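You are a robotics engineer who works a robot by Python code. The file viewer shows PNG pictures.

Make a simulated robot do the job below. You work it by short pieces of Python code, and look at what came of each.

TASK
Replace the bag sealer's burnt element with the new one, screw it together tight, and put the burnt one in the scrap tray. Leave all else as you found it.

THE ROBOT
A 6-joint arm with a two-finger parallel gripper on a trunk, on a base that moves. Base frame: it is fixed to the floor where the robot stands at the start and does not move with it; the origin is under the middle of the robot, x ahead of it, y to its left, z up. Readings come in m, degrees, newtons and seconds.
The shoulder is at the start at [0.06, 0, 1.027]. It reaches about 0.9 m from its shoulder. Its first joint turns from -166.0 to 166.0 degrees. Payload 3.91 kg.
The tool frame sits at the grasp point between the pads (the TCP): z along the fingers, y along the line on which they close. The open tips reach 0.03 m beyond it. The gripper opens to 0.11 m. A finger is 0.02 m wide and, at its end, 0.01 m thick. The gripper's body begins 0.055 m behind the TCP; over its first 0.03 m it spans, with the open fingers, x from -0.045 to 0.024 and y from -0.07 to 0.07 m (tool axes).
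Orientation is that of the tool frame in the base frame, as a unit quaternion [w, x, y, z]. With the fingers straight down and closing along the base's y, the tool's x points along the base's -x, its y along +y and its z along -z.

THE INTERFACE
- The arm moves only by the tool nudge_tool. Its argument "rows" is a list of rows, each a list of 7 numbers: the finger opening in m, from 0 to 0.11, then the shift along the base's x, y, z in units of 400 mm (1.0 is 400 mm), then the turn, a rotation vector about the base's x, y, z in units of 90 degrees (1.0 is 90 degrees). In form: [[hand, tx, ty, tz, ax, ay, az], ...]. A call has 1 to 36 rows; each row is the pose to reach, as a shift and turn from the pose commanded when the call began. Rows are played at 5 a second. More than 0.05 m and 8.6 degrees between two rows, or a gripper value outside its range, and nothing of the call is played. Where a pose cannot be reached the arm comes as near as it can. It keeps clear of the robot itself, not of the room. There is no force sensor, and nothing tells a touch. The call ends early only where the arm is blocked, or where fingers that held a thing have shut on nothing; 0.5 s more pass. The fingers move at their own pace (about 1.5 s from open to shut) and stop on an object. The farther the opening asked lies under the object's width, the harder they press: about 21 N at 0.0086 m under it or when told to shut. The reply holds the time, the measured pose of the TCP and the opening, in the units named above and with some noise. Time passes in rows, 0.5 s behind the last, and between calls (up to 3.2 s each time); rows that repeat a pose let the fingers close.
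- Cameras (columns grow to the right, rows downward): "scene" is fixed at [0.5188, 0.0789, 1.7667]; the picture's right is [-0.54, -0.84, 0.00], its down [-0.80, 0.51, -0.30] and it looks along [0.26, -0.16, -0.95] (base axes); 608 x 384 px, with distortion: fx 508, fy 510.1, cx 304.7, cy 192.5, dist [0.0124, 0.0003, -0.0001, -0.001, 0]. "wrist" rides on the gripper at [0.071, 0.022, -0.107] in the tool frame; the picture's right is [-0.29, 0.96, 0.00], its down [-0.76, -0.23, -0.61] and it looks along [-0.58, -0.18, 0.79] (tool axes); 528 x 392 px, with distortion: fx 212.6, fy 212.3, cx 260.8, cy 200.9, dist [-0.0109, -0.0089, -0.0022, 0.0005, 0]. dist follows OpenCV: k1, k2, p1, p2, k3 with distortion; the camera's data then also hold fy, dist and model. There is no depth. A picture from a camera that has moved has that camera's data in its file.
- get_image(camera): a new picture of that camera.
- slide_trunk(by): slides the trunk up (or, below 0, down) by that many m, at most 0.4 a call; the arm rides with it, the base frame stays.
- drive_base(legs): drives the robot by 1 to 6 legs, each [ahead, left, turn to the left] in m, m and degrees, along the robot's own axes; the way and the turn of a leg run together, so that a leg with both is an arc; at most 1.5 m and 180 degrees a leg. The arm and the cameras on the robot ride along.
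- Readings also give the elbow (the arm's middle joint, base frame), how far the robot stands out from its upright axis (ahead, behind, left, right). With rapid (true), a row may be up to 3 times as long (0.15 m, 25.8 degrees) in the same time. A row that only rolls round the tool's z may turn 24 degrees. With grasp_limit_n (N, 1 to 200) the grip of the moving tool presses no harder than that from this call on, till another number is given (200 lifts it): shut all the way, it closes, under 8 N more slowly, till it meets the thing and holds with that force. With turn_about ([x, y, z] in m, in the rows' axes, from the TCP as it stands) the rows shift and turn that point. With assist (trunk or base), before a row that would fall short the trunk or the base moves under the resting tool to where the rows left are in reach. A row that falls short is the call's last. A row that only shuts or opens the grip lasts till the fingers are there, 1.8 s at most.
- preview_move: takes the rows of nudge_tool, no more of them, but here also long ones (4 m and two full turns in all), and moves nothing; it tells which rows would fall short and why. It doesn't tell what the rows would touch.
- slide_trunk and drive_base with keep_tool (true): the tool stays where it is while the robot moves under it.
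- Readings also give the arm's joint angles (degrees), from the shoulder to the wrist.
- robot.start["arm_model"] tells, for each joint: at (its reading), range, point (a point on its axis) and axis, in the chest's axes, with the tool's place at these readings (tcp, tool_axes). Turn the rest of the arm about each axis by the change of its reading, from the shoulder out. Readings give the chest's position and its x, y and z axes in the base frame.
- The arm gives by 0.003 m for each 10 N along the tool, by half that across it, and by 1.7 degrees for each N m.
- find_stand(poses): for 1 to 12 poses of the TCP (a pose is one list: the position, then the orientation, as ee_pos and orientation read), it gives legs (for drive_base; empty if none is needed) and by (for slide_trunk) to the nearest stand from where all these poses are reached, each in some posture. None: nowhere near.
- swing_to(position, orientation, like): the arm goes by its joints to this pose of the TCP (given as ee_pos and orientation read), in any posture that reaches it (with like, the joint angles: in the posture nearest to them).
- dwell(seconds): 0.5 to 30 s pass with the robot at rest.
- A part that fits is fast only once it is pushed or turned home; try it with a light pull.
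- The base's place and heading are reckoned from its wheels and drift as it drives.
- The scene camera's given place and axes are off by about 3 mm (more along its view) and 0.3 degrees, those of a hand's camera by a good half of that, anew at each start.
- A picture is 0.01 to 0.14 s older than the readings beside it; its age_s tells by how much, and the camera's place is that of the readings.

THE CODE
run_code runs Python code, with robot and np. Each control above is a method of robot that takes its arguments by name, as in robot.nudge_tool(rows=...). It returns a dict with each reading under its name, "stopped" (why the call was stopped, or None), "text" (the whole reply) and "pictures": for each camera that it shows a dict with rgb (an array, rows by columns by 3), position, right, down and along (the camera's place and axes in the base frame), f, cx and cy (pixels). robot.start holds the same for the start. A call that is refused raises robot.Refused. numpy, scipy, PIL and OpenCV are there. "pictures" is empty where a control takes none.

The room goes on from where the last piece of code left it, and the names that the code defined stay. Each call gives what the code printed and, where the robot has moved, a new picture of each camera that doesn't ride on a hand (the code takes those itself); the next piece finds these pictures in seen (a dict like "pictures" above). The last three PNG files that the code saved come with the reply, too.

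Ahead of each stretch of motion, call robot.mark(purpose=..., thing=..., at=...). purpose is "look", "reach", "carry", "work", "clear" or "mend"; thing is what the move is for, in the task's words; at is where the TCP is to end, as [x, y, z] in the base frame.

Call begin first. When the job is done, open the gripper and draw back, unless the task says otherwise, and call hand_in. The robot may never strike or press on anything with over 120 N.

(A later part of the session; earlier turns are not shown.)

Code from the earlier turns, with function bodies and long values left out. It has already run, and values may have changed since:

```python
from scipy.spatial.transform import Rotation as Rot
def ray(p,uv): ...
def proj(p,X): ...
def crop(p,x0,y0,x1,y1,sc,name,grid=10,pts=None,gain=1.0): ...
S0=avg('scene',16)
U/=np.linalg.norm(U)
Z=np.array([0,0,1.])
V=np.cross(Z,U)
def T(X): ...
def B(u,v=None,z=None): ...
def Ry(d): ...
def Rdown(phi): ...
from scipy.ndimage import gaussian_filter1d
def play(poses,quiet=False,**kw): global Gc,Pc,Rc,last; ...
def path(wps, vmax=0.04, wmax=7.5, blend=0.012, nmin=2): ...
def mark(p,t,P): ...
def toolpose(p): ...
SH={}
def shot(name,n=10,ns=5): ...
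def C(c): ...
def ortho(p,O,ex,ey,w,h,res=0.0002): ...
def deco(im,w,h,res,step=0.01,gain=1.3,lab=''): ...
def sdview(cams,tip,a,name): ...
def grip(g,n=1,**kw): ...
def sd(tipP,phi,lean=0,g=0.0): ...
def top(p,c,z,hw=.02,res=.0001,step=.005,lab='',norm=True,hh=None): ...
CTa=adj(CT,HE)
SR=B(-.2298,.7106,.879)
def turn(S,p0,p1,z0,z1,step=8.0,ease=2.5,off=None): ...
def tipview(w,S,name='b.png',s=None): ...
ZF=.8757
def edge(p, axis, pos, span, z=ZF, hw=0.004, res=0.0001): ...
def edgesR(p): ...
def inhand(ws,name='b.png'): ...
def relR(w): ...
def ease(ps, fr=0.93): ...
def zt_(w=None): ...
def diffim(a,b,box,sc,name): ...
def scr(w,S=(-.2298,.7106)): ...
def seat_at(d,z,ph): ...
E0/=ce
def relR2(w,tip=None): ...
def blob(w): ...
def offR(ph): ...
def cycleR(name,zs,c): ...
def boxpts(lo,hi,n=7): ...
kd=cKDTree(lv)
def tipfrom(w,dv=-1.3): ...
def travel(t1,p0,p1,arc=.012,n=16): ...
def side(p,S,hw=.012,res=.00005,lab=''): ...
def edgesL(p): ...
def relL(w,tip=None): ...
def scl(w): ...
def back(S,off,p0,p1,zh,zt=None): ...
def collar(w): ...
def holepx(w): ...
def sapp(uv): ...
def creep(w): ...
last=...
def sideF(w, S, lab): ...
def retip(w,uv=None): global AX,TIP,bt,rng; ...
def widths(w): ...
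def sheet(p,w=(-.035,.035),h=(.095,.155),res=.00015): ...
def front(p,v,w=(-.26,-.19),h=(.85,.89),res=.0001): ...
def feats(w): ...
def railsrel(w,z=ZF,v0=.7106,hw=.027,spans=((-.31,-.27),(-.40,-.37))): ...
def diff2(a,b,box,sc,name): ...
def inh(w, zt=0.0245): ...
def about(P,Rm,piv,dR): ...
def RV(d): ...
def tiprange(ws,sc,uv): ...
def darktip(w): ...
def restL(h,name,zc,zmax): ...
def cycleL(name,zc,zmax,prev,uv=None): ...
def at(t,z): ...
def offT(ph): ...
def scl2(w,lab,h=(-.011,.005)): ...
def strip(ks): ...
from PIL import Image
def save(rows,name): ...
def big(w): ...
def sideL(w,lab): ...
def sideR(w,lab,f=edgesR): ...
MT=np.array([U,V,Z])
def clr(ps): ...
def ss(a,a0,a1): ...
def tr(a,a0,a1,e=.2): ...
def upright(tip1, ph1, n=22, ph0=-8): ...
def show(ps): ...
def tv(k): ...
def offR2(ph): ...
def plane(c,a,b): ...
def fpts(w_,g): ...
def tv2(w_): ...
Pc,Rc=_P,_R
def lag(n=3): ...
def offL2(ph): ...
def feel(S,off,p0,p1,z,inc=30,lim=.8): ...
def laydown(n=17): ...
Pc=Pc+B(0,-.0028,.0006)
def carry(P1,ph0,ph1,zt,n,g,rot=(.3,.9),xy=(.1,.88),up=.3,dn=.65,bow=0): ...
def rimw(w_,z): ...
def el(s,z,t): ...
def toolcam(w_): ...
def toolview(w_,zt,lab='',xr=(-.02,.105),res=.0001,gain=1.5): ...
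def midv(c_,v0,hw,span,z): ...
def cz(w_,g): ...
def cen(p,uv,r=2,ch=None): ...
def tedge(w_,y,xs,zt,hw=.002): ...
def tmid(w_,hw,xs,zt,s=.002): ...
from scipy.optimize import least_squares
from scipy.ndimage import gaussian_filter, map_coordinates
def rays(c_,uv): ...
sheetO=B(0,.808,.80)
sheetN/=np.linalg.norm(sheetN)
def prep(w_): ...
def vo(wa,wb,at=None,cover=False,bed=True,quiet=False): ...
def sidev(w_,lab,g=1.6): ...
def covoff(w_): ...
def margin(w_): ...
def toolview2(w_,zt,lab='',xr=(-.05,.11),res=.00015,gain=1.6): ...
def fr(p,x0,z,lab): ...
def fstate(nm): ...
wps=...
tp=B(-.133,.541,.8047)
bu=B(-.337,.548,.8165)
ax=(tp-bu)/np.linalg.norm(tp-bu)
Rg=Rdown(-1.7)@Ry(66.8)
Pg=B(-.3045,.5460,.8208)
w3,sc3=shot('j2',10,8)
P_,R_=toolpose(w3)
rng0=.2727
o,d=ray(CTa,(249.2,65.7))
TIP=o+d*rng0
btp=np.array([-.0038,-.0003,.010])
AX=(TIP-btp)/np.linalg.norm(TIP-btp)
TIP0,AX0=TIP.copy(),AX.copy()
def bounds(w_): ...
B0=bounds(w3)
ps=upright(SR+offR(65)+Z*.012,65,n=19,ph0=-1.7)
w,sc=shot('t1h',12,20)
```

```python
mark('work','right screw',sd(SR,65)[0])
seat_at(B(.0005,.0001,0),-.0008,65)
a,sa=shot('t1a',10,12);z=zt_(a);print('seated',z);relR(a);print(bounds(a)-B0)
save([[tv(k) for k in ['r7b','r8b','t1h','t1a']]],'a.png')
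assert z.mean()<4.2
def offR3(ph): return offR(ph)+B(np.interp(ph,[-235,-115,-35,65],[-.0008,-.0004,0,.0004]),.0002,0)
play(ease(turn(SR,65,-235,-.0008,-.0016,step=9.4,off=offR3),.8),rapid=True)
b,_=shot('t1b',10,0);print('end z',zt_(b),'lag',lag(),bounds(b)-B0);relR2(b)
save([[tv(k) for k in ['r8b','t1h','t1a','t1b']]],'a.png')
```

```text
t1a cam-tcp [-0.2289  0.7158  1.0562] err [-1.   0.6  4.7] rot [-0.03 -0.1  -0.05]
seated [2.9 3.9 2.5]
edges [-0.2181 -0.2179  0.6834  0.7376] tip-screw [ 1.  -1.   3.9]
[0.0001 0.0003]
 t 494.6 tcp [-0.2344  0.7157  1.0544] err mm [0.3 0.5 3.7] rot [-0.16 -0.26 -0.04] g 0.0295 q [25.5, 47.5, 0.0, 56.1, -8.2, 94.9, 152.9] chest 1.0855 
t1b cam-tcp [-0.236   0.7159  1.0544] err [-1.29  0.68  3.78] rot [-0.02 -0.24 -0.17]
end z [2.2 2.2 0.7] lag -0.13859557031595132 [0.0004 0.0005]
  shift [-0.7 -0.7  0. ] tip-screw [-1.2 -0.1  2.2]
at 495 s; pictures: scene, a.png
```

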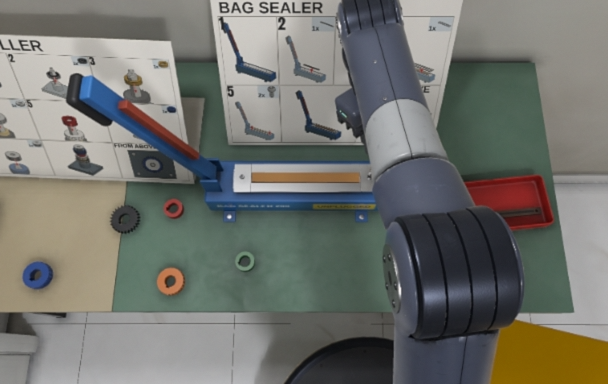

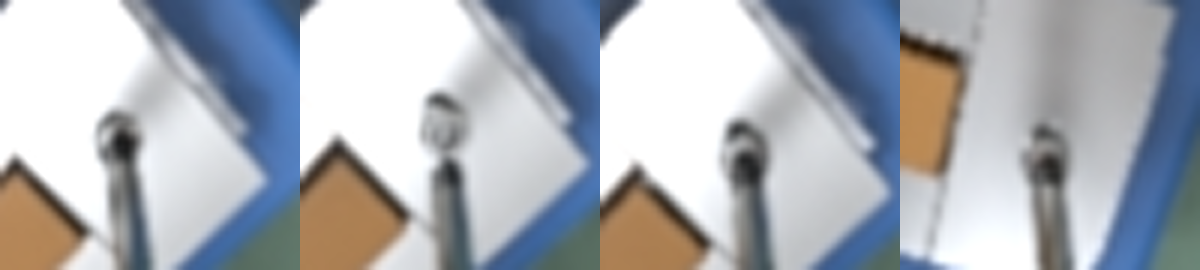

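```python
def vo2(wa,wb,quiet=False):
    ca=C(wa);A,Bm=prep(wa),prep(wb);gm=np.hypot(*np.gradient(A.sum(2)))+np.hypot(*np.gradient(A[...,2]-A[...,1]))*2
    ys,xs=np.nonzero(gm>.06);ok=(ys>8)&(xs>8)&(xs<519)&(ys<248-(xs-110)*.215)&~((ys>135)&(xs>175)&(xs<340))&~((ys>100)&(xs>225)&(xs<290))&~((ys>48)&(xs>236)&(xs<262))
    uv=np.c_[xs,ys][ok][::2].astype(float);d=rays(ca,uv);o=ca['position']
    def hit(z): return o+d*((z-o[2])/d[:,2])[:,None]
    def inr(X,u0,u1,v0,v1): return (X@U>u0)&(X@U<u1)&(X@V>v0)&(X@V<v1)&(d[:,2]<0)
    ts=((sheetO-o)@sheetN)/(d@sheetN);Xs=o+d*ts[:,None];Xf=hit(.8757);Xt=hit(.859);Xg=hit(.802)
    X=np.full_like(Xf,np.nan)
    m=inr(Xg,-.75,.15,.47,.81);X[m]=Xg[m]
    Xr=hit(.825);m=inr(Xr,-.135,.13,.6,.74);X[m]=Xr[m]
    m=(ts>0)&(Xs[:,2]>.8)&(Xs[:,2]<1.05)&(Xs@U>-.505)&(Xs@U<-.08);X[m]=Xs[m]
    tf=(.6686-o@V)/(d@V);Xv=o+d*tf[:,None];m=(o@V<.66)&(tf>0)&(Xv[:,2]>.8)&(Xv[:,2]<.86)&(Xv@U>-.55)&(Xv@U<-.198);X[m]=Xv[m]
    m=inr(Xt,-.50,-.195,.665,.756);X[m]=Xt[m]
    m=inr(Xf,-.485,-.211,.681,.741);X[m]=Xf[m]
    lv=proj(ca,kd.data@MT);dl=np.sqrt(((uv[:,None]-lv[None])**2).sum(2)).min(1)
    m=~np.isnan(X[:,0])&(dl>12);X=X[m];uv=uv[m].astype(int);ref=A[uv[:,1],uv[:,0]]
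    Pa,Ra=toolpose(wa);at=Pa+Ra@TIP
    def res(x):
        Rd=Rot.from_rotvec(x[3:]*.01).as_matrix();q=proj(ca,(X-at-x[:3]*.001)@Rd+at)
        return np.stack([map_coordinates(Bm[...,k],[q[:,1],q[:,0]],order=1,mode='nearest') for k in range(3)],1).ravel()-ref.ravel()
    Pb,Rb=toolpose(wb);x0=np.r_[(Pb+Rb@TIP-at)*1000,Rot.from_matrix(Rb@Ra.T).as_rotvec()*100]
    s=least_squares(res,x0,loss='soft_l1',f_scale=.02,jac=lambda x:np.stack([(res(x+h)-res(x-h))/.2 for h in np.eye(6)*.1],1))
    t,r=T(s.x[:3]),np.degrees(T(s.x[3:]*.01))
    if not quiet: print('  vo n',len(X),'shift mm',t.round(2),'rot',r.round(2),'rms',round(np.std(s.fun)/np.std(ref),2))
    return t,r
DT0=darktip(SH['t1h']['w'])
def retip2(w_,uv=None):
    global TIP,AX
    db=bounds(w_)-B0;cr=db[0]/1.08
    uv=darktip(w_)-DT0+np.array([249.2,65.7]) if uv is None else np.array(uv)
    o,d=ray(CTa,uv);TIP=o+d*(rng0+cr*.6);b_=btp+E0*cr*.45;AX=(TIP-b_)/np.linalg.norm(TIP-b_);print('  creep',(db*1000).round(2),'uv',uv.round(2),'TIP',TIP)
def rewind3(S,off,p0,p1,z0,zh,zl):
    up=[sd(S+off(p0)+Z*(z0+(zl-z0)*a),p0) for a in (.4,.85)]
    ps=turn(S,p0,p1,zl,zh,step=23,ease=3,off=off)
    return up+ease(ps,.85)
vo2(SH['t1a']['w'],SH['t1h']['w'])
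play(rewind3(SR,offR3,-235,65,-.0016,.0095,.012),rapid=True)
h,sh_=shot('t2h',12,20);retip2(h);relR(h);vo2(SH['t1h']['w'],h)
save([[tv(k) for k in ['t1h','t2h']],[scr(SH[k]['w']) for k in ['t1h','t2h']]],'a.png')
```

```text
vo n 12448 shift mm [-0.69 -0.36  8.85] rot [-0.05  0.04 -0.18] rms 0.15
 t 498.7 tcp [-0.2274  0.7165  1.063 ] err mm [0.6 1.1 1.2] rot [-0.17 -0.04 -0.32] g 0.0295 q [33.3, 46.5, 0.0, 56.3, 9.3, 95.2, -156.1] chest 1.0855 
t2h cam-tcp [-0.2279  0.7159  1.0632] err [0.05 0.54 1.44] rot [-0.24 -0.07 -0.36]
  creep [0.84 1.37] uv [248.53  64.3 ] TIP [0.054  0.003  0.1657]
edges [-0.2166 -0.2163  0.6831  0.7372] tip-screw [ 0.5 -0.  10. ]
  vo n 12256 shift mm [ 0.12  0.1  -1.79] rot [-0.09  0.02 -0.12] rms 0.1
at 499 s; pictures: scene, a.png
```

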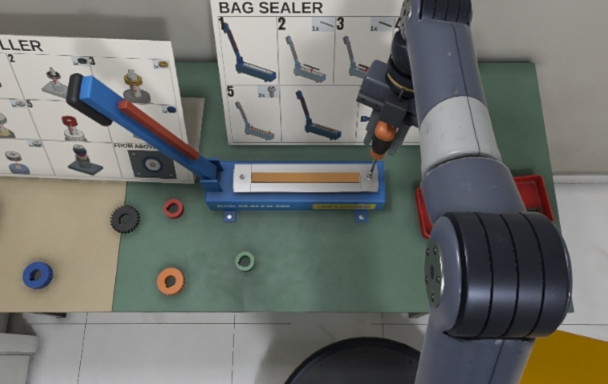

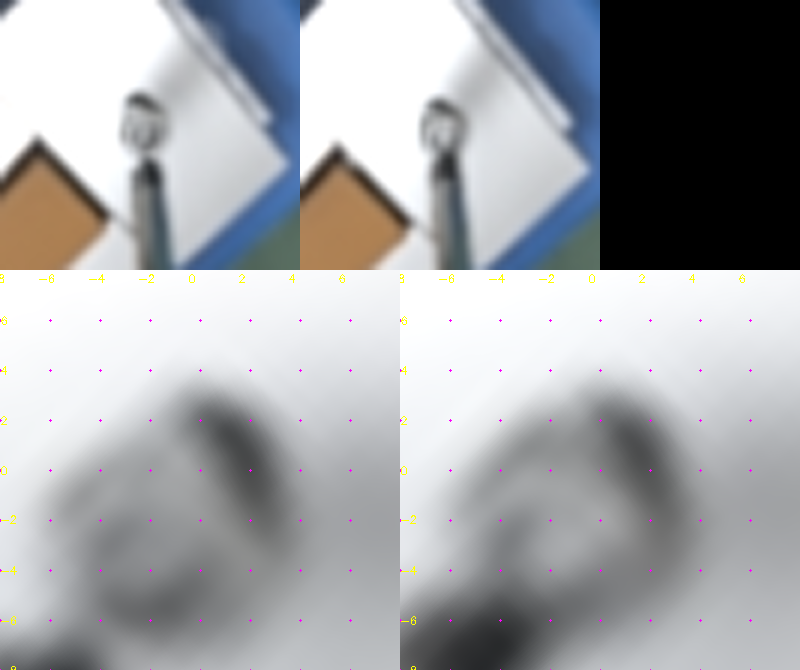

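```python
def retip2(w_,uv=None,wd=.5):
    global TIP,AX
    db=bounds(w_)-B0;cr=db[0]/1.08
    if uv is None:
        ue=proj(CTa,TIP0+AX0*(db[1]+(db[1]-db[0])*1.9))[0];ud=darktip(w_)-DT0+np.array([249.2,65.7]);print('  extrap',ue.round(2),'dark',ud.round(2))
        uv=ue+np.clip(ud-ue,-1.2,1.2)*wd
    o,d=ray(CTa,np.array(uv));TIP=o+d*(rng0+cr*.6);b_=btp+E0*cr*.45;AX=(TIP-b_)/np.linalg.norm(TIP-b_);print('  creep',(db*1000).round(2),'TIP',TIP)
TGR=np.array([.0008,-.0012])
def strokeR(i,zs,h):
    retip2(h);e=relR(h);d=TGR-e[:2];assert np.linalg.norm(d)<.003
    seat_at(B(d[0],d[1],0)*.85,zs,65)
    a,_=shot('t%da'%i,10,0);z=zt_(a);print('seated',z);relR(a);t,r=vo2(SH['t1a']['w'],a);cr=(bounds(a)-B0)*1000;print('  creep',cr.round(2),'sunk',round(-t[2]+cr[0]*.6,2))
    assert z.mean()<zs*1000+5.2,'not seated'
    play(ease(turn(SR,65,-235,zs,zs-.0008,step=9.4,off=offR3),.8),rapid=True,quiet=True)
    b,_=shot('t%db'%i,10,0);l=lag();print('end z',zt_(b),'lag',round(l,2));t,r=vo2(SH['t1b']['w'],b);cr=(bounds(b)-bounds(SH['t1b']['w']))*1000;print('  creep',cr.round(2),'sunk since 1b',round(-t[2]+cr[0]*.6,2))
    assert l<.6,'tight'
    play(rewind3(SR,offR3,-235,65,zs-.0008,zs+.0105,zs+.0125),rapid=True,quiet=True)
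    return shot('t%dh'%(i+1),12,20)[0]
h=strokeR(2,-.0016,h)
save([[tv(k) for k in ['t1a','t2a','t2b','t3h']],[scr(SH[k]['w']) for k in ['t1h','t2h','t3h']]],'a.png')
```

```text
extrap [249.09  64.65] dark [248.53  64.3 ]
  creep [0.84 1.37] TIP [0.0538 0.0032 0.1657]
edges [-0.2166 -0.2163  0.6831  0.7372] tip-screw [ 0.6 -0.4 10.1]
t2a cam-tcp [-0.2281  0.7163  1.0556] err [-0.38  1.12  4.1 ] rot [-0.27 -0.1  -0.39]
seated [2.1 2.5 2. ]
edges [-0.2173 -0.2171  0.683   0.7372] tip-screw [ 1.2 -0.5  2.5]
  vo n 12448 shift mm [-0.13 -0.39 -0.35] rot [-0.27  0.03 -0.48] rms 0.11
  creep [0.92 1.27] sunk 0.9
t2b cam-tcp [-0.2364  0.7156  1.0533] err [-1.77  0.68  2.59] rot [-0.26 -0.04 -0.5 ]
end z [0.4 0.2 0.3] lag -0.5
  vo n 9985 shift mm [ 0.58 -0.54 -0.33] rot [-0.21 -0.1  -0.66] rms 0.1
  creep [0.7  1.08] sunk since 1b 0.75
t3h cam-tcp [-0.2283  0.7167  1.0626] err [-0.11  1.63  0.52] rot [-0.26 -0.08 -0.33]
at 511 s; pictures: scene, a.png
```

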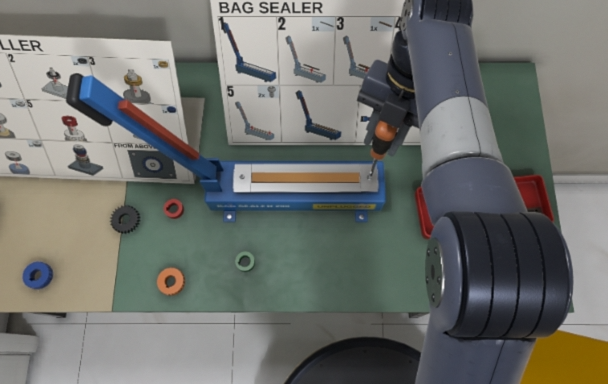

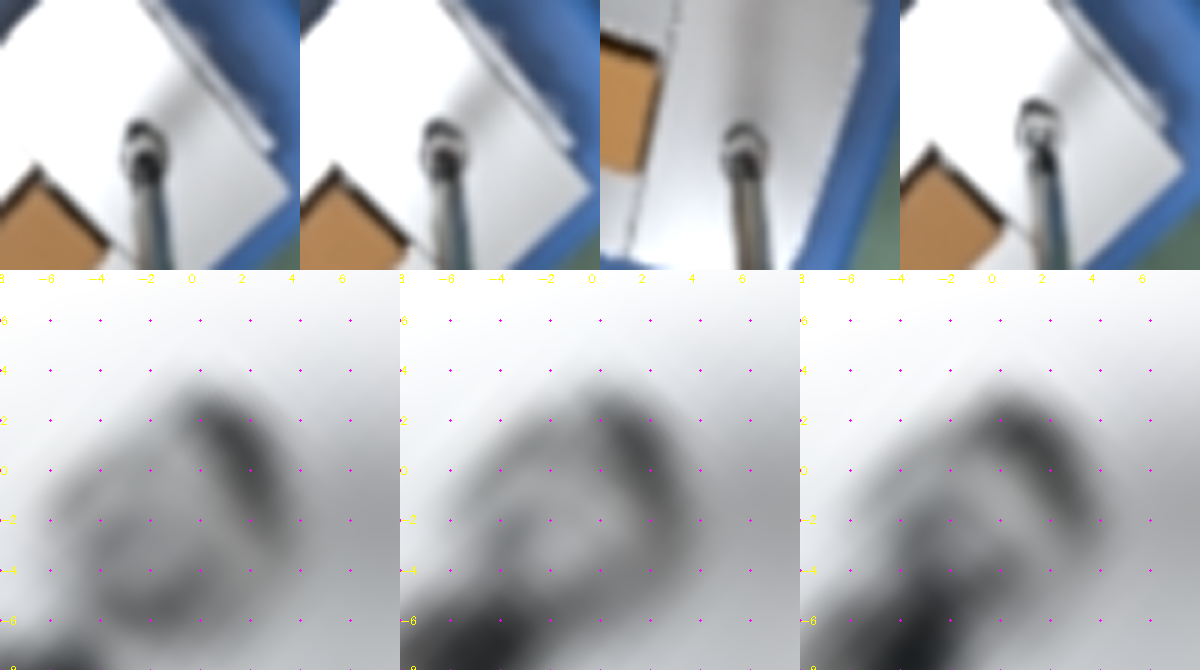

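```python
h=strokeR(3,-.0023,h)
h=strokeR(4,-.0030,h)
save([[tv(k) for k in ['t3a','t3b','t4a','t4b']],[scr(SH[k]['w']) for k in ['t1h','t4h','t5h']],[top(C(s_),(-.2301,.7101),.8775,hw=.009,res=.00009,step=.002) for s_ in [S0,SH['t1h']['s'],SH['t3h']['s'],SH['t5h']['s']]]+[scr(SH['12']['w'])]],'a.png')
```

```text
extrap [249.02  63.91] dark [248.2   63.42]
  creep [1.6  2.45] TIP [0.0545 0.0032 0.1662]
edges [-0.2175 -0.2178  0.6842  0.7382] tip-screw [ 1.5 -0.8  8.7]
t3a cam-tcp [-0.2286  0.7141  1.055 ] err [ 0.2  -0.92  3.49] rot [-0.16 -0.18  0.03]
seated [2.5 1.2 0.6]
edges [-0.2171 -0.2169  0.6819  0.736 ] tip-screw [ 1.  -1.1  1.2]
  vo n 12448 shift mm [-0.46 -1.35 -0.59] rot [-0.31 -0.07  0.02] rms 0.11
  creep [1.58 2.48] sunk 1.54
t3b cam-tcp [-0.2356  0.7157  1.0544] err [-1.14  1.09  3.63] rot [-0.17 -0.25 -0.09]
end z [-0.4  0.6 -0.7] lag -0.07
  vo n 9985 shift mm [ 1.08 -1.16 -0.43] rot [-0.09 -0.25  0.24] rms 0.11
  creep [1.46 2.24] sunk since 1b 1.3
t4h cam-tcp [-0.2277  0.7153  1.063 ] err [0.71 0.47 0.96] rot [-0.15 -0.01 -0.28]
  extrap [248.92  62.96] dark [248.16  62.67]
  creep [2.33 3.67] TIP [0.0553 0.0033 0.1667]
edges [-0.2165 -0.2162  0.6829  0.7369] tip-screw [ 1.  -0.4  8.5]
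t4a cam-tcp [-0.2305  0.7137  1.0553] err [-2.09 -0.65  3.76] rot [-0.18 -0.04 -0.33]
seated [ 0.5  0.8 -0.2]
edges [-0.2186 -0.2186  0.6818  0.7359] tip-screw [ 0.4 -1.2  0.8]
  vo n 12448 shift mm [-0.74 -2.06 -0.79] rot [-0.42  0.03 -0.39] rms 0.11
  creep [2.33 3.69] sunk 2.18
t4b cam-tcp [-0.2341  0.7144  1.0529] err [0.24 0.01 2.22] rot [-0.02 -0.23 -0.04]
end z [-1.1 -1.6 -1.8] lag -0.03
  vo n 9985 shift mm [ 1.28 -1.63 -0.67] rot [-0.24 -0.35  0.09] rms 0.11
  creep [2.27 3.42] sunk since 1b 2.03
t5h cam-tcp [-0.2282  0.7168  1.0638] err [0.4  2.21 1.83] rot [-0.14  0.16 -0.29]
at 536 s; pictures: scene, a.png
```

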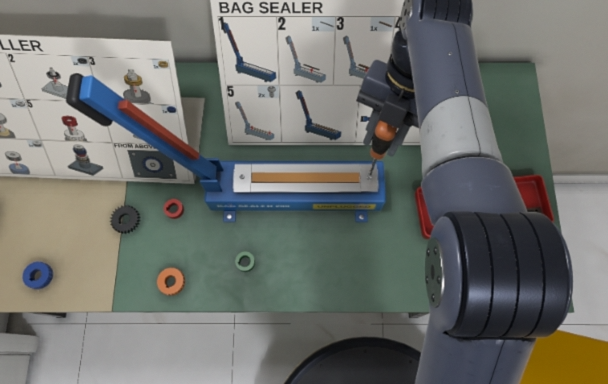

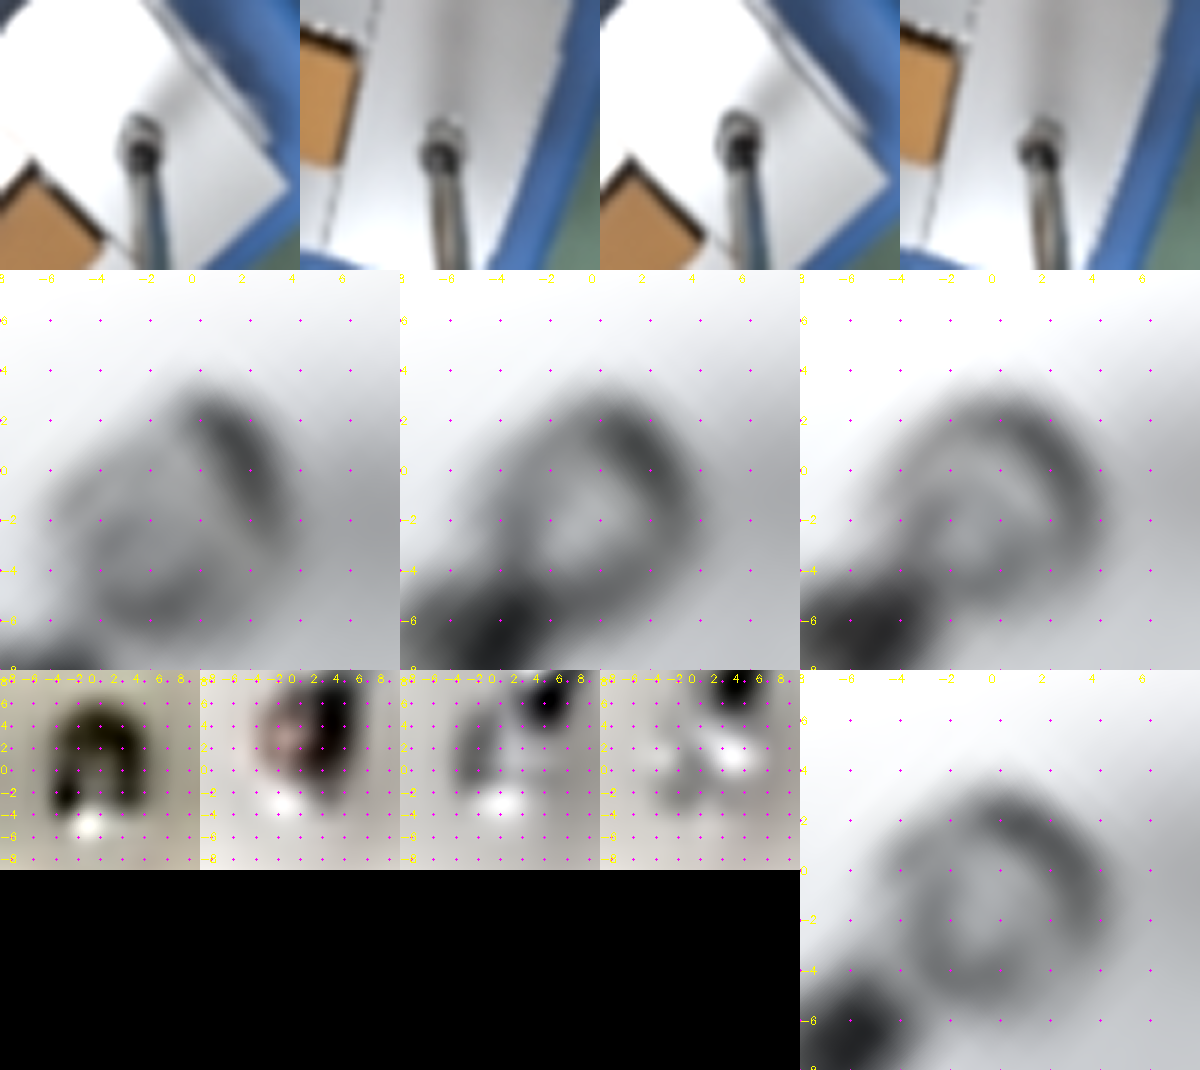

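```python
def scr2(k,dv=0):
    c_=C(SH[k]['w']);e=edgesR(c_);im=ortho(c_,B(e[:2].mean()+.2148-.2298,e[2:].mean()-dv,ZF),U,V,(-.008,.008),(-.008,.008),.0001)
    lo,hi=np.percentile(im,3),np.percentile(im,99);return deco((im-lo)/(hi-lo)*255,(-.008,.008),(-.008,.008),.0001,.004,1,k)
save([[scr2(k) for k in ['r8c','r7c','r6c','r5c','r4c','18','15','12']],[scr2('t%dh'%i,.0008) for i in range(1,6)]],'a.png')
for k in ['11','14','17','r4b','r6b','r7b','r8b']:
    t,r=vo2(SH['11']['w'],SH[k]['w'],True);print(k,t.round(2),(bounds(SH[k]['w'])-bounds(SH['11']['w'])).round(5)*1000)
t,r=vo2(SH['t1a']['w'],SH['11']['w']);print((bounds(SH['11']['w'])-B0)*1000)
```

```text
11 [-0. -0. -0.] [0. 0.]
14 [ 0.65 -0.13  0.91] [0.87 0.71]
17 [ 0.58 -0.93  1.87] [1.58 1.81]
r4b [ 1.66 -0.72  2.8 ] [2.66 2.7 ]
r6b [ 1.88 -2.17  4.72] [4.28 4.95]
r7b [ 1.77 -1.85  5.51] [5.31 5.91]
r8b [ 1.97 -1.4   5.81] [6.27 6.86]
  vo n 12448 shift mm [ 1.31 -0.27  1.62] rot [-0.76  0.31 -1.34] rms 0.26
[6.9417 6.3075]
at 536 s; pictures: a.png
```

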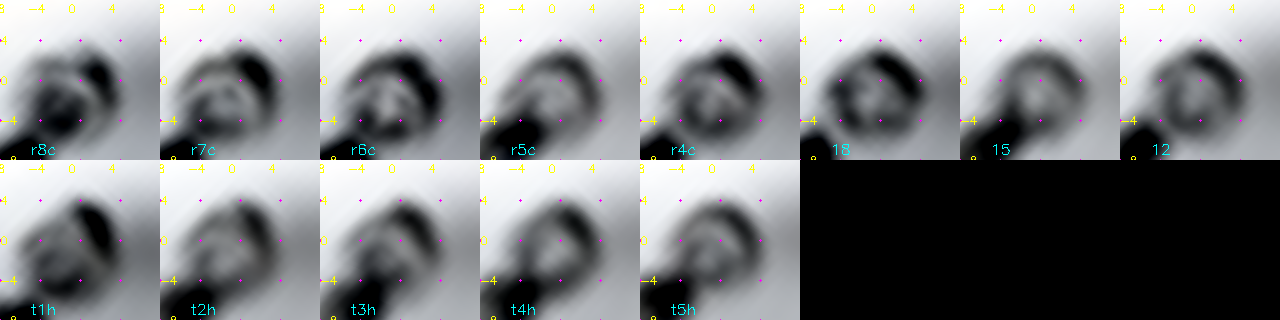

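```python
h=strokeR(5,-.0040,h)
def seatR(i,zs,h,tol=5.2):
    retip2(h);e=relR(h);d=TGR-e[:2];assert np.linalg.norm(d)<.003
    seat_at(B(d[0],d[1],0)*.85,zs,65)
    a,_=shot('t%da'%i,10,0);z=zt_(a);print('seated',z);relR(a);t,r=vo2(SH['t1a']['w'],a);cr=(bounds(a)-B0)*1000;sk=-t[2]+cr[0]*.44;print('  creep',cr.round(2),'sunk',round(sk,2))
    assert sk>.55*(i-1)-1.2,'not seated'
    return a
a=seatR(6,-.0050,h)
def feel(S,off,p0,p1,z,inc=30,lim=.45,step=9.4):
    ph=p0;sg=np.sign(p1-p0)
    while abs(p1-ph)>1:
        q=ph+sg*min(inc,abs(p1-ph))
        play(turn(S,ph,q,z,z,step=step,ease=1.5,off=off),quiet=True,rapid=True);ph=q
        l=lag();print('ph',ph,'lag',round(l,2),'z',zt_(),'g',last['gripper_width'])
        if -sg*l>lim: return ph,True
    return ph,False
ph,hit=feel(SR,offR3,65,-235,-.0053,inc=150)
b,_=shot('t6b',10,0);t,r=vo2(SH['t1b']['w'],b);print((bounds(b)-bounds(SH['t1b']['w']))*1000)
save([[tv2(a),tv2(b)]],'c.png')
```

```text
extrap [248.84  62.19] dark [247.67  61.88]
  creep [3.16 4.84] TIP [0.056  0.0032 0.1672]
edges [-0.2168 -0.2166  0.6845  0.7387] tip-screw [ 0.3 -0.2  8.6]
t5a cam-tcp [-0.2288  0.7139  1.0552] err [-0.63 -0.06  4.  ] rot [-0.14  0.35 -0.43]
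seated [-0.2  0.  -1.7]
edges [-0.2184 -0.2183  0.6825  0.7367] tip-screw [ 0.8 -1.3  0. ]
  vo n 12448 shift mm [-1.01 -2.78 -1.05] rot [-0.37  0.39 -0.4 ] rms 0.12
  creep [3.11 4.88] sunk 2.92
t5b cam-tcp [-0.2356  0.7137  1.0532] err [-1.37 -0.32  2.78] rot [-0.26 -0.19 -0.26]
end z [-2.3 -2.  -2.7] lag -0.26
  vo n 9985 shift mm [ 1.69 -2.13 -1.  ] rot [-0.23 -0.38 -0.29] rms 0.11
  creep [3.07 4.53] sunk since 1b 2.84
t6h cam-tcp [-0.2298  0.7154  1.0629] err [-0.97  1.09  1.2 ] rot [ 0.06 -0.01  0.04]
  extrap [248.77  61.41] dark [247.66  60.99]
  creep [3.97 6.  ] TIP [0.0567 0.0034 0.1677]
edges [-0.218  -0.218   0.6839  0.738 ] tip-screw [ 1.  -0.2  7. ]
t6a cam-tcp [-0.2287  0.7143  1.0541] err [0.06 0.65 3.15] rot [ 0.04  0.02 -0.17]
seated [-1.  -1.9 -2.3]
edges [-0.2172 -0.217   0.6839  0.7379] tip-screw [ 0.9 -1.5 -1.9]
  vo n 12448 shift mm [-1.26 -2.98 -1.33] rot [-0.32  0.14 -0.11] rms 0.11
  creep [3.99 5.99] sunk 3.08
ph -85 lag -0.41 z [-2.9 -2. ] g 0.0296
ph -235 lag -0.02 z [-2.6 -2.1] g 0.0296
t6b cam-tcp [-0.2349  0.7145  1.0529] err [-0.76  0.77  2.26] rot [-0.11 -0.11 -0.  ]
  vo n 9985 shift mm [ 1.7  -2.34 -1.21] rot [-0.27 -0.33  0.73] rms 0.11
[3.9748 5.5615]
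at 557 s; pictures: scene, c.png
```

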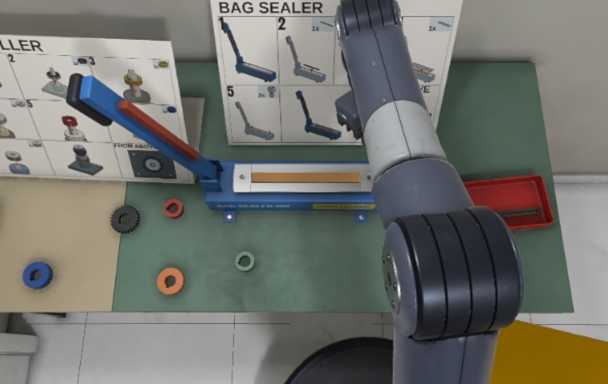

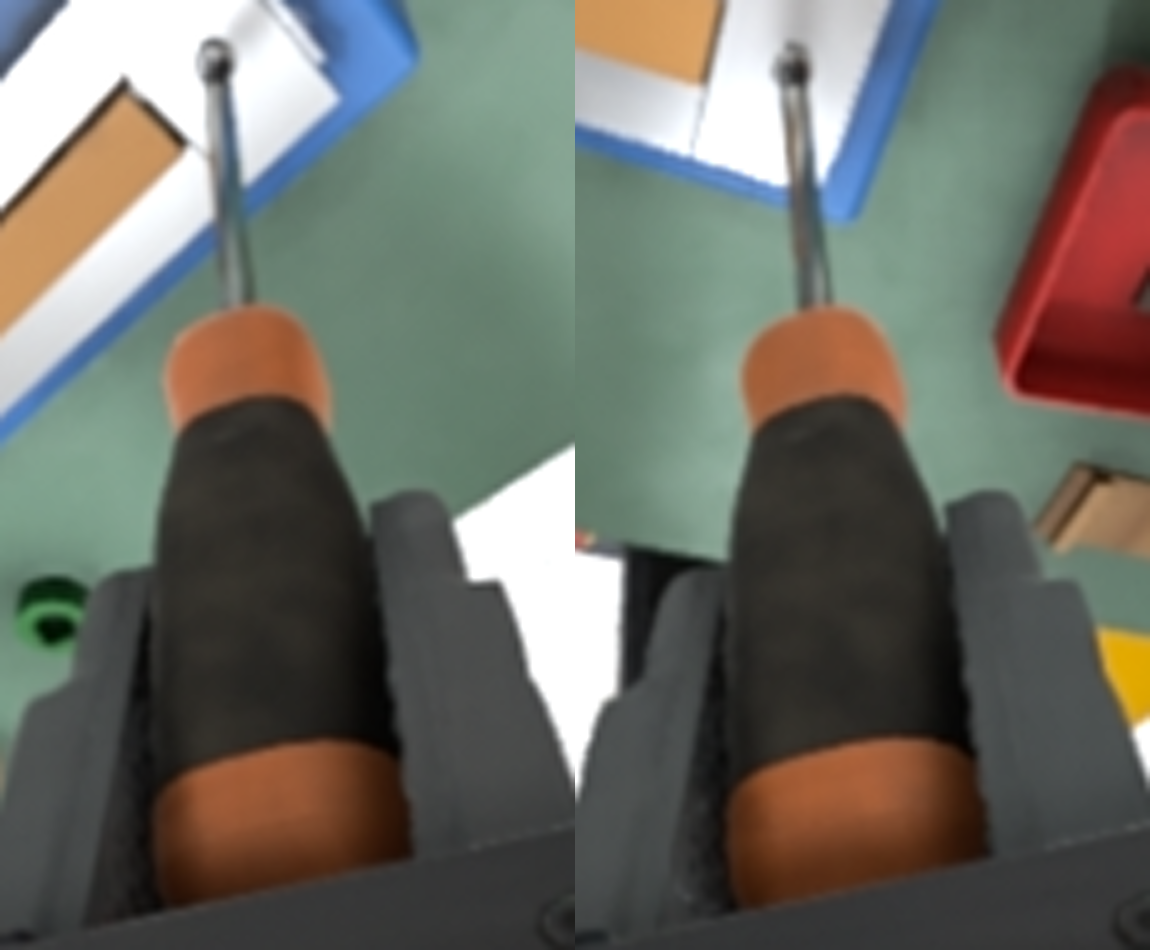

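```python
play(rewind3(SR,offR3,-235,65,-.0053,.0050,.0070),rapid=True,quiet=True)
h=shot('t7h',12,20)[0]
a=seatR(7,-.0078,h)
ph,hit=feel(SR,offR3,65,-235,-.008,inc=50)
b,_=shot('t7b',10,0);print((bounds(b)-bounds(SH['t1b']['w']))*1000)
if ph<-230: vo2(SH['t1b']['w'],b)
save([[tv2(a),tv2(b)]],'c.png')
```

```text
t7h cam-tcp [-0.2289  0.7148  1.0612] err [0.09 0.74 0.2 ] rot [-0.22  0.16 -0.02]
  extrap [248.7   60.76] dark [247.62  60.93]
  creep [4.87 7.12] TIP [0.057  0.0034 0.1682]
edges [-0.2171 -0.2169  0.6833  0.7371] tip-screw [ 0.2 -0.9  4.6]
t7a cam-tcp [-0.2286  0.7143  1.0554] err [0.05 0.69 6.68] rot [-0.07  0.31 -0.04]
seated [-2.4 -1.1 -3.3]
edges [-0.2179 -0.2178  0.6834  0.7377] tip-screw [ 1.1 -1.2 -1.1]
  vo n 12448 shift mm [-1.47 -3.31 -1.61] rot [-0.42  0.41 -0.09] rms 0.12
  creep [4.85 7.12] sunk 3.74
ph 15 lag -0.17 z [-3.5 -4.3] g 0.0297
ph -35 lag 0.06 z [-3.5 -3.8] g 0.0297
ph -85 lag -0.15 z [-2.2 -4.6] g 0.0294
ph -135 lag 0.27 z [-4.1 -4.3] g 0.0294
ph -185 lag 0.19 z [-3.8 -3.9] g 0.0294
ph -235 lag -0.06 z [-3.9 -4.4] g 0.0294
t7b cam-tcp [-0.2337  0.7135  1.052 ] err [0.24 0.18 3.47] rot [ 0.35 -0.05 -0.07]
[4.9472 6.4837]
  vo n 9985 shift mm [ 1.59 -2.15 -1.66] rot [ 0.01 -0.21 -0.05] rms 0.14
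at 572 s; pictures: scene, c.png
```

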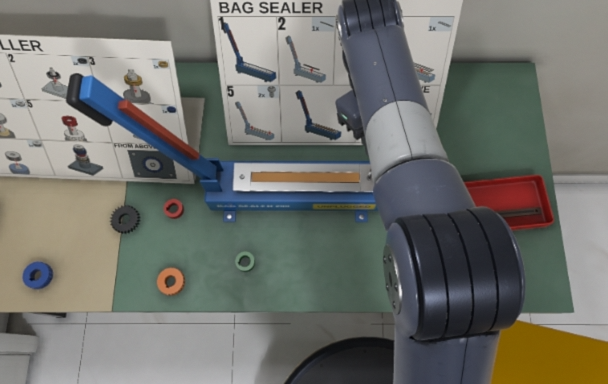

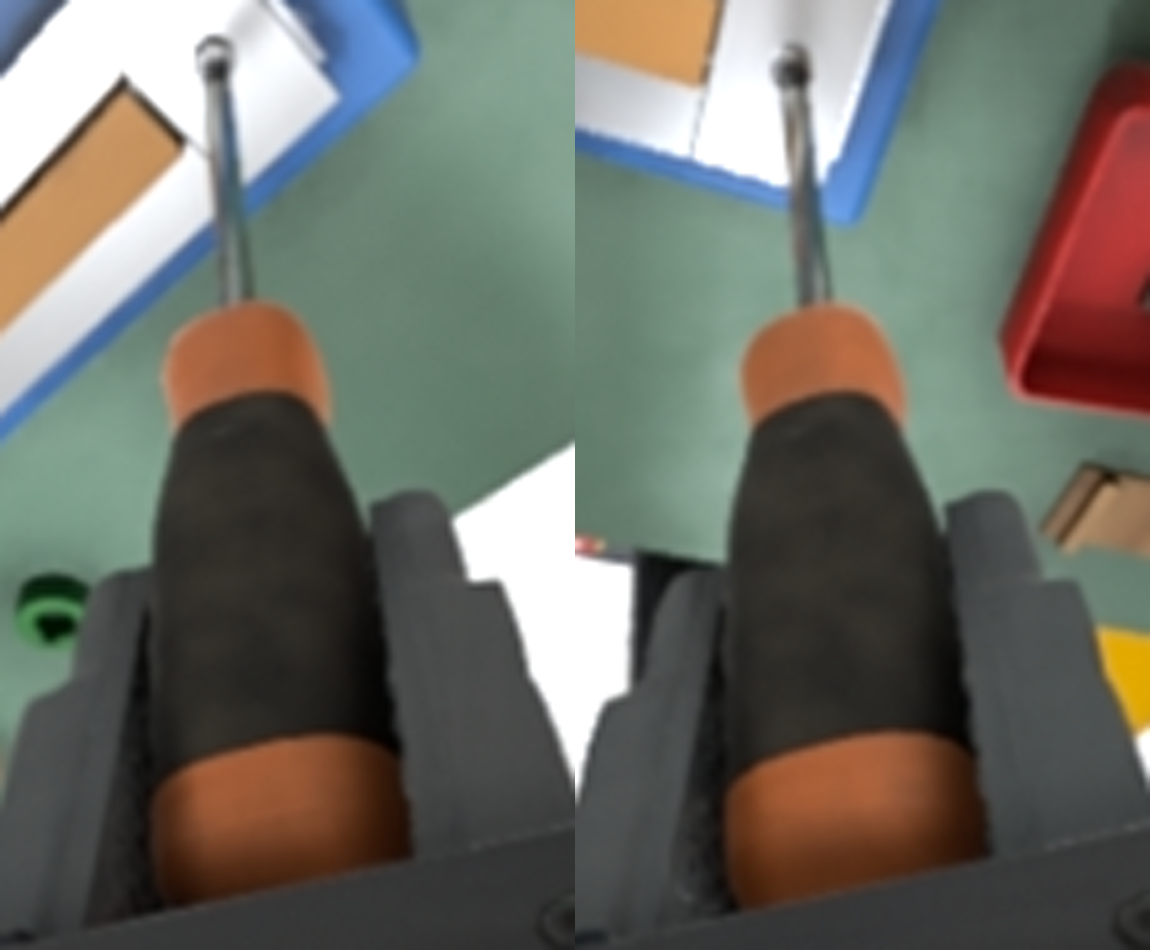

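```python
play(rewind3(SR,offR3,-235,65,-.008,.0050,.0070),rapid=True,quiet=True)
h=shot('t8h',12,20)[0]
a=seatR(8,-.0090,h)
ph,hit=feel(SR,offR3,65,-235,-.0092,inc=50)
b,sb=shot('t8b',10,12);print((bounds(b)-bounds(SH['t1b']['w']))*1000)
if ph<-230: vo2(SH['t1b']['w'],b)
save([[tv2(a),tv2(b)],[scr2(k) for k in ['15','12']]+[scr2('t%dh'%i,.0008) for i in range(5,9)]],'c.png')
```

```text
t8h cam-tcp [-0.229   0.7133  1.0622] err [ 0.23 -0.5   0.63] rot [-0.03  0.14 -0.15]
  extrap [248.67  60.45] dark [247.78  60.94]
  creep [5.79 7.97] TIP [0.0571 0.0035 0.1687]
edges [-0.2173 -0.2173  0.682   0.7359] tip-screw [ 0.7 -0.6  5.1]
t8a cam-tcp [-0.2292  0.7129  1.0538] err [0.18 0.14 5.68] rot [ 0.04 -0.06 -0.25]
seated [-3.3 -3.3 -2.7]
edges [-0.2172 -0.217   0.6835  0.7373] tip-screw [ 1.2 -1.7 -3.3]
  vo n 12448 shift mm [-1.23 -3.03 -1.93] rot [-0.2   0.07 -0.33] rms 0.16
  creep [5.78 7.98] sunk 4.47
ph 15 lag 0.1 z [-3.6 -4.5] g 0.0295
ph -35 lag 0.05 z [-4.2 -3.6] g 0.0295
ph -85 lag 0.13 z [-5.2 -4.6] g 0.0295
ph -135 lag 0.07 z [-3.5 -4.7] g 0.0295
ph -185 lag 0.63 z [-5.2 -4.9] g 0.0295
t8b cam-tcp [-0.2375  0.7104  1.0527] err [-2.09  0.68  4.82] rot [0.25 0.08 0.64]
[5.9983 6.8377]
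at 585 s; pictures: scene, c.png
```

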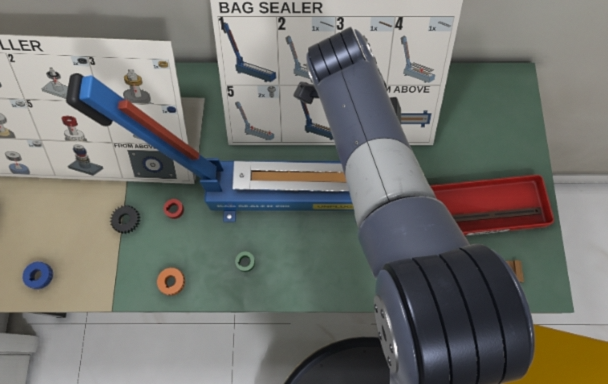

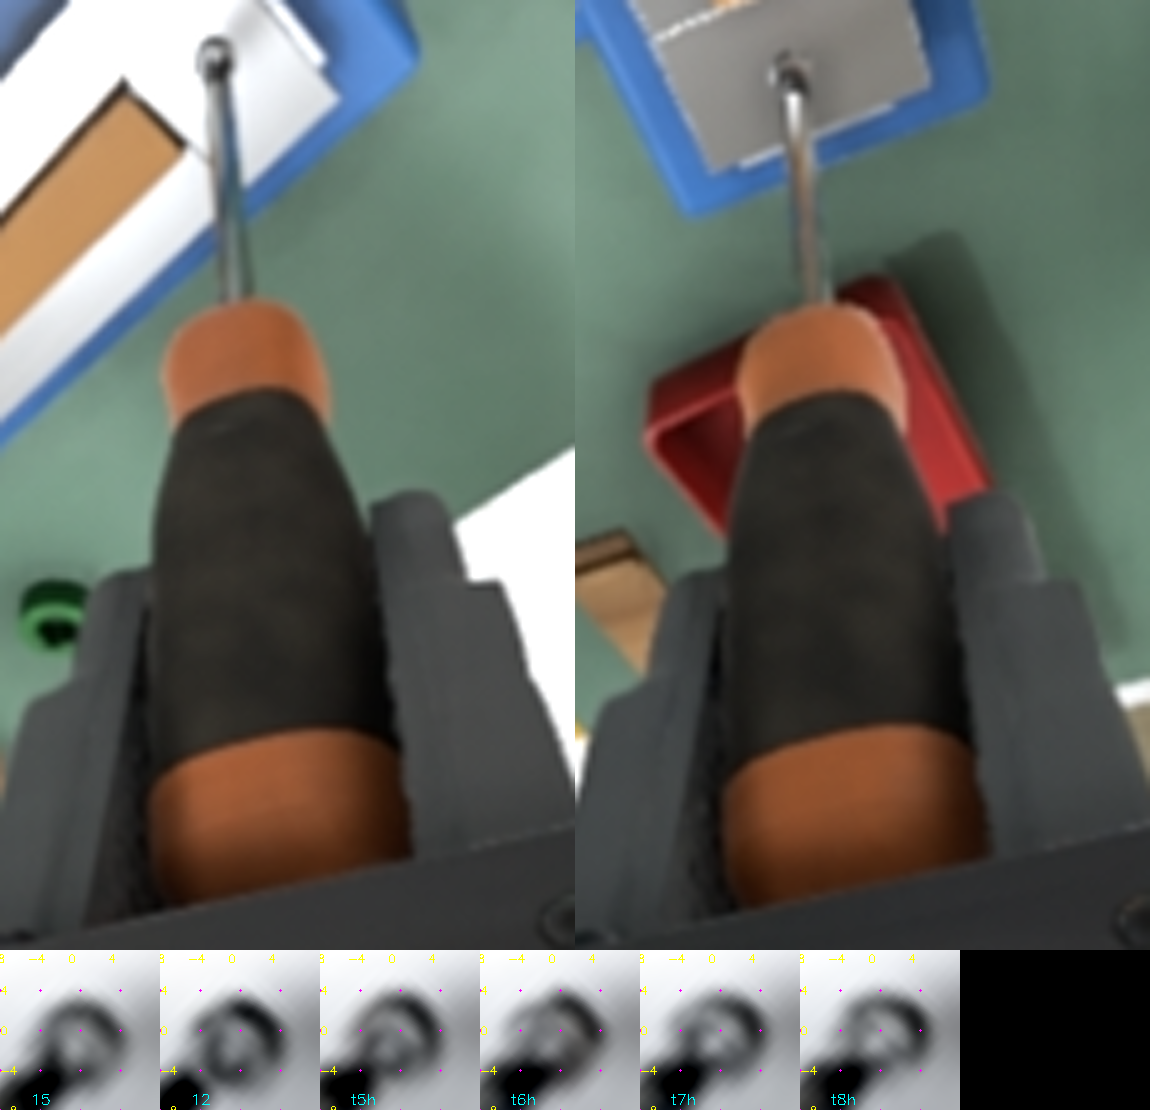

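```python
ks=['j1','t1h','t6h','t7h','t8h','t8b']
rows=[]
for k in ks:
    s_=SH[k]['s'];c_=C(s_);print(k,[round(edge(c_,1,v,sp,hw=.006),4) for sp in((-.475,-.45),(-.38,-.35),(-.32,-.29)) for v in(.686,.740)],round(edge(c_,0,-.481,(.731,.737)),4))
    rows.append([top(c_,(-.3478,.7106),ZF,hw=.15,res=.00028,step=.01,hh=.036,norm=True,lab=k)])
save([rows[0],rows[3],rows[4],rows[5]],'a.png')
Image.fromarray(big(b)).resize((1056,784),Image.LANCZOS).save('w.png')
```

```text
j1 [np.float64(0.683), np.float64(0.7379), np.float64(0.6832), np.float64(0.7389), np.float64(0.6839), np.float64(0.739)] -0.4808
t1h [np.float64(0.6831), np.float64(0.7378), np.float64(0.6832), np.float64(0.7389), np.float64(0.6837), np.float64(0.739)] -0.4808
t6h [np.float64(0.6831), np.float64(0.7379), np.float64(0.6833), np.float64(0.7389), np.float64(0.6833), np.float64(0.739)] -0.4808
t7h [np.float64(0.6831), np.float64(0.7379), np.float64(0.6833), np.float64(0.7389), np.float64(0.6833), np.float64(0.739)] -0.4808
t8h [np.float64(0.685), np.float64(0.7407), np.float64(0.685), np.float64(0.7394), np.float64(0.6839), np.float64(0.7392)] -0.4821
t8b [np.float64(0.6886), np.float64(0.7434), np.float64(0.6867), np.float64(0.7413), np.float64(0.6851), np.float64(0.7401)] -0.4825
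at 585 s; pictures: a.png, w.png
```

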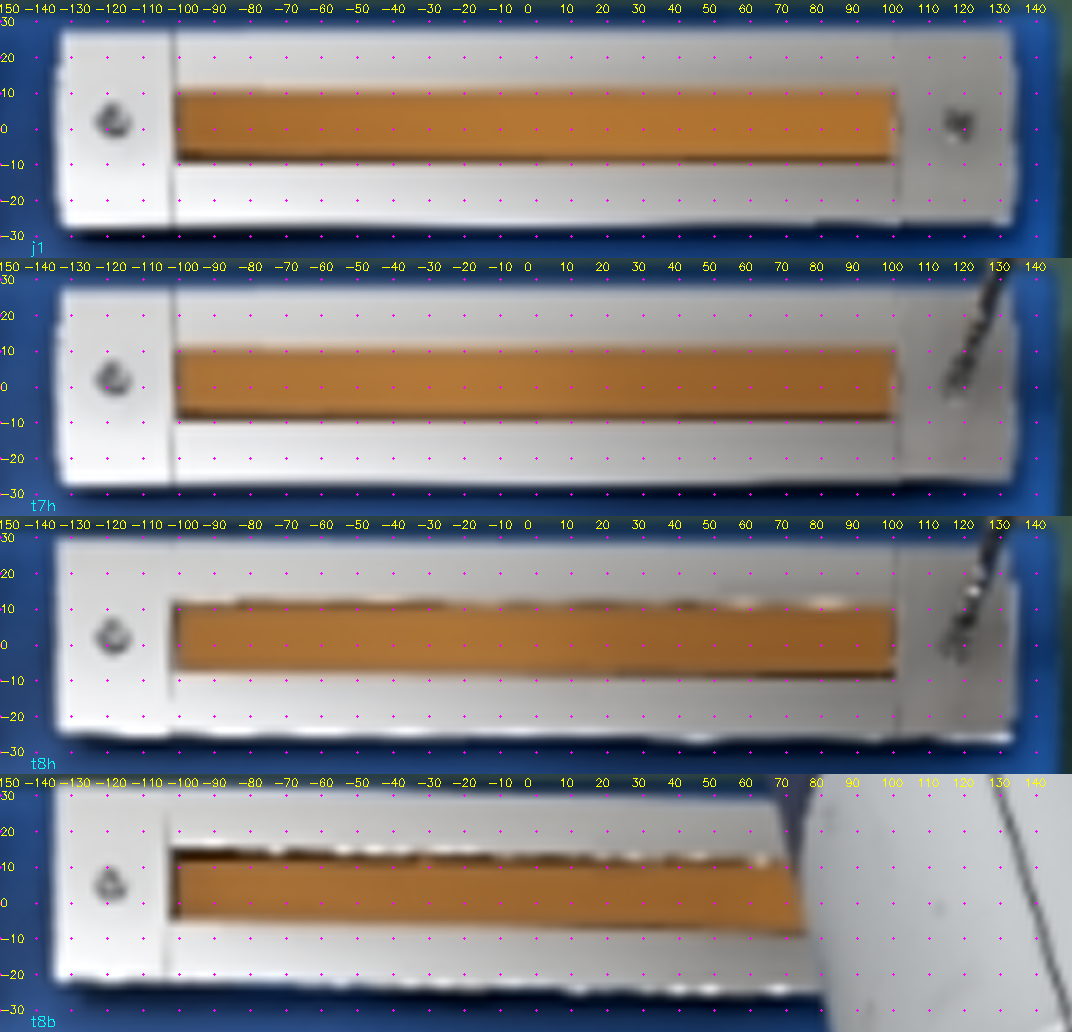

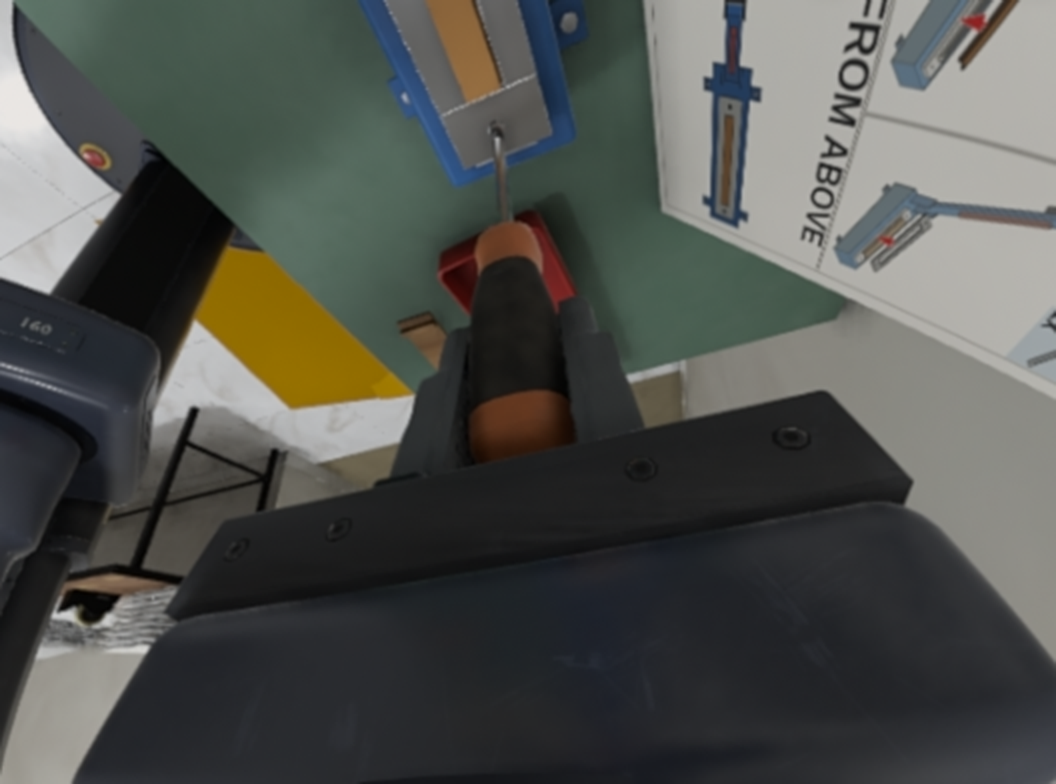

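```python
mark('mend','right screw',sd(SR,-50)[0])
play(ease(turn(SR,-185,-50,-.009,-.0085,step=9.4,off=offR3),.8),rapid=True)
w,sc=shot('u1',12,24)
def lstate(s_):
    c_=C(s_);print([round(edge(c_,1,v,sp,hw=.006),4) for sp in((-.475,-.45),(-.38,-.35),(-.32,-.29)) for v in(.686,.740)],round(edge(c_,0,-.481,(.731,.737)),4),round(edge(c_,0,-.481,(.689,.691)),4))
lstate(sc)
save([[top(C(SH[k]['s']),(-.3478,.7106),ZF,hw=.15,res=.00028,step=.01,hh=.036,norm=True,lab=k)] for k in ['t7h','t8b','u1']]+[[top(C(w),(-.3478,.7106),ZF,hw=.15,res=.00028,step=.01,hh=.036,norm=True,lab='wrist')]],'a.png')
Image.fromarray(big(w)).resize((1056,784),Image.LANCZOS).save('w.png')
```

```text
t 588.6 tcp [-0.2277  0.7066  1.0526] err mm [ 0.1 -0.5  4. ] rot [ 0.08  0.56 -0.22] g 0.0295 q [34.8, 28.8, 0.0, 87.5, 17.3, 48.9, -51.5] chest 1.086 
u1 cam-tcp [-0.2279  0.7072  1.0524] err [-0.12  0.09  3.78] rot [ 0.12  0.47 -0.41]
[np.float64(0.6884), np.float64(0.7428), np.float64(0.6859), np.float64(0.7409), np.float64(0.6845), np.float64(0.7392)] -0.4824 -0.4826
at 589 s; pictures: scene, a.png, w.png
```

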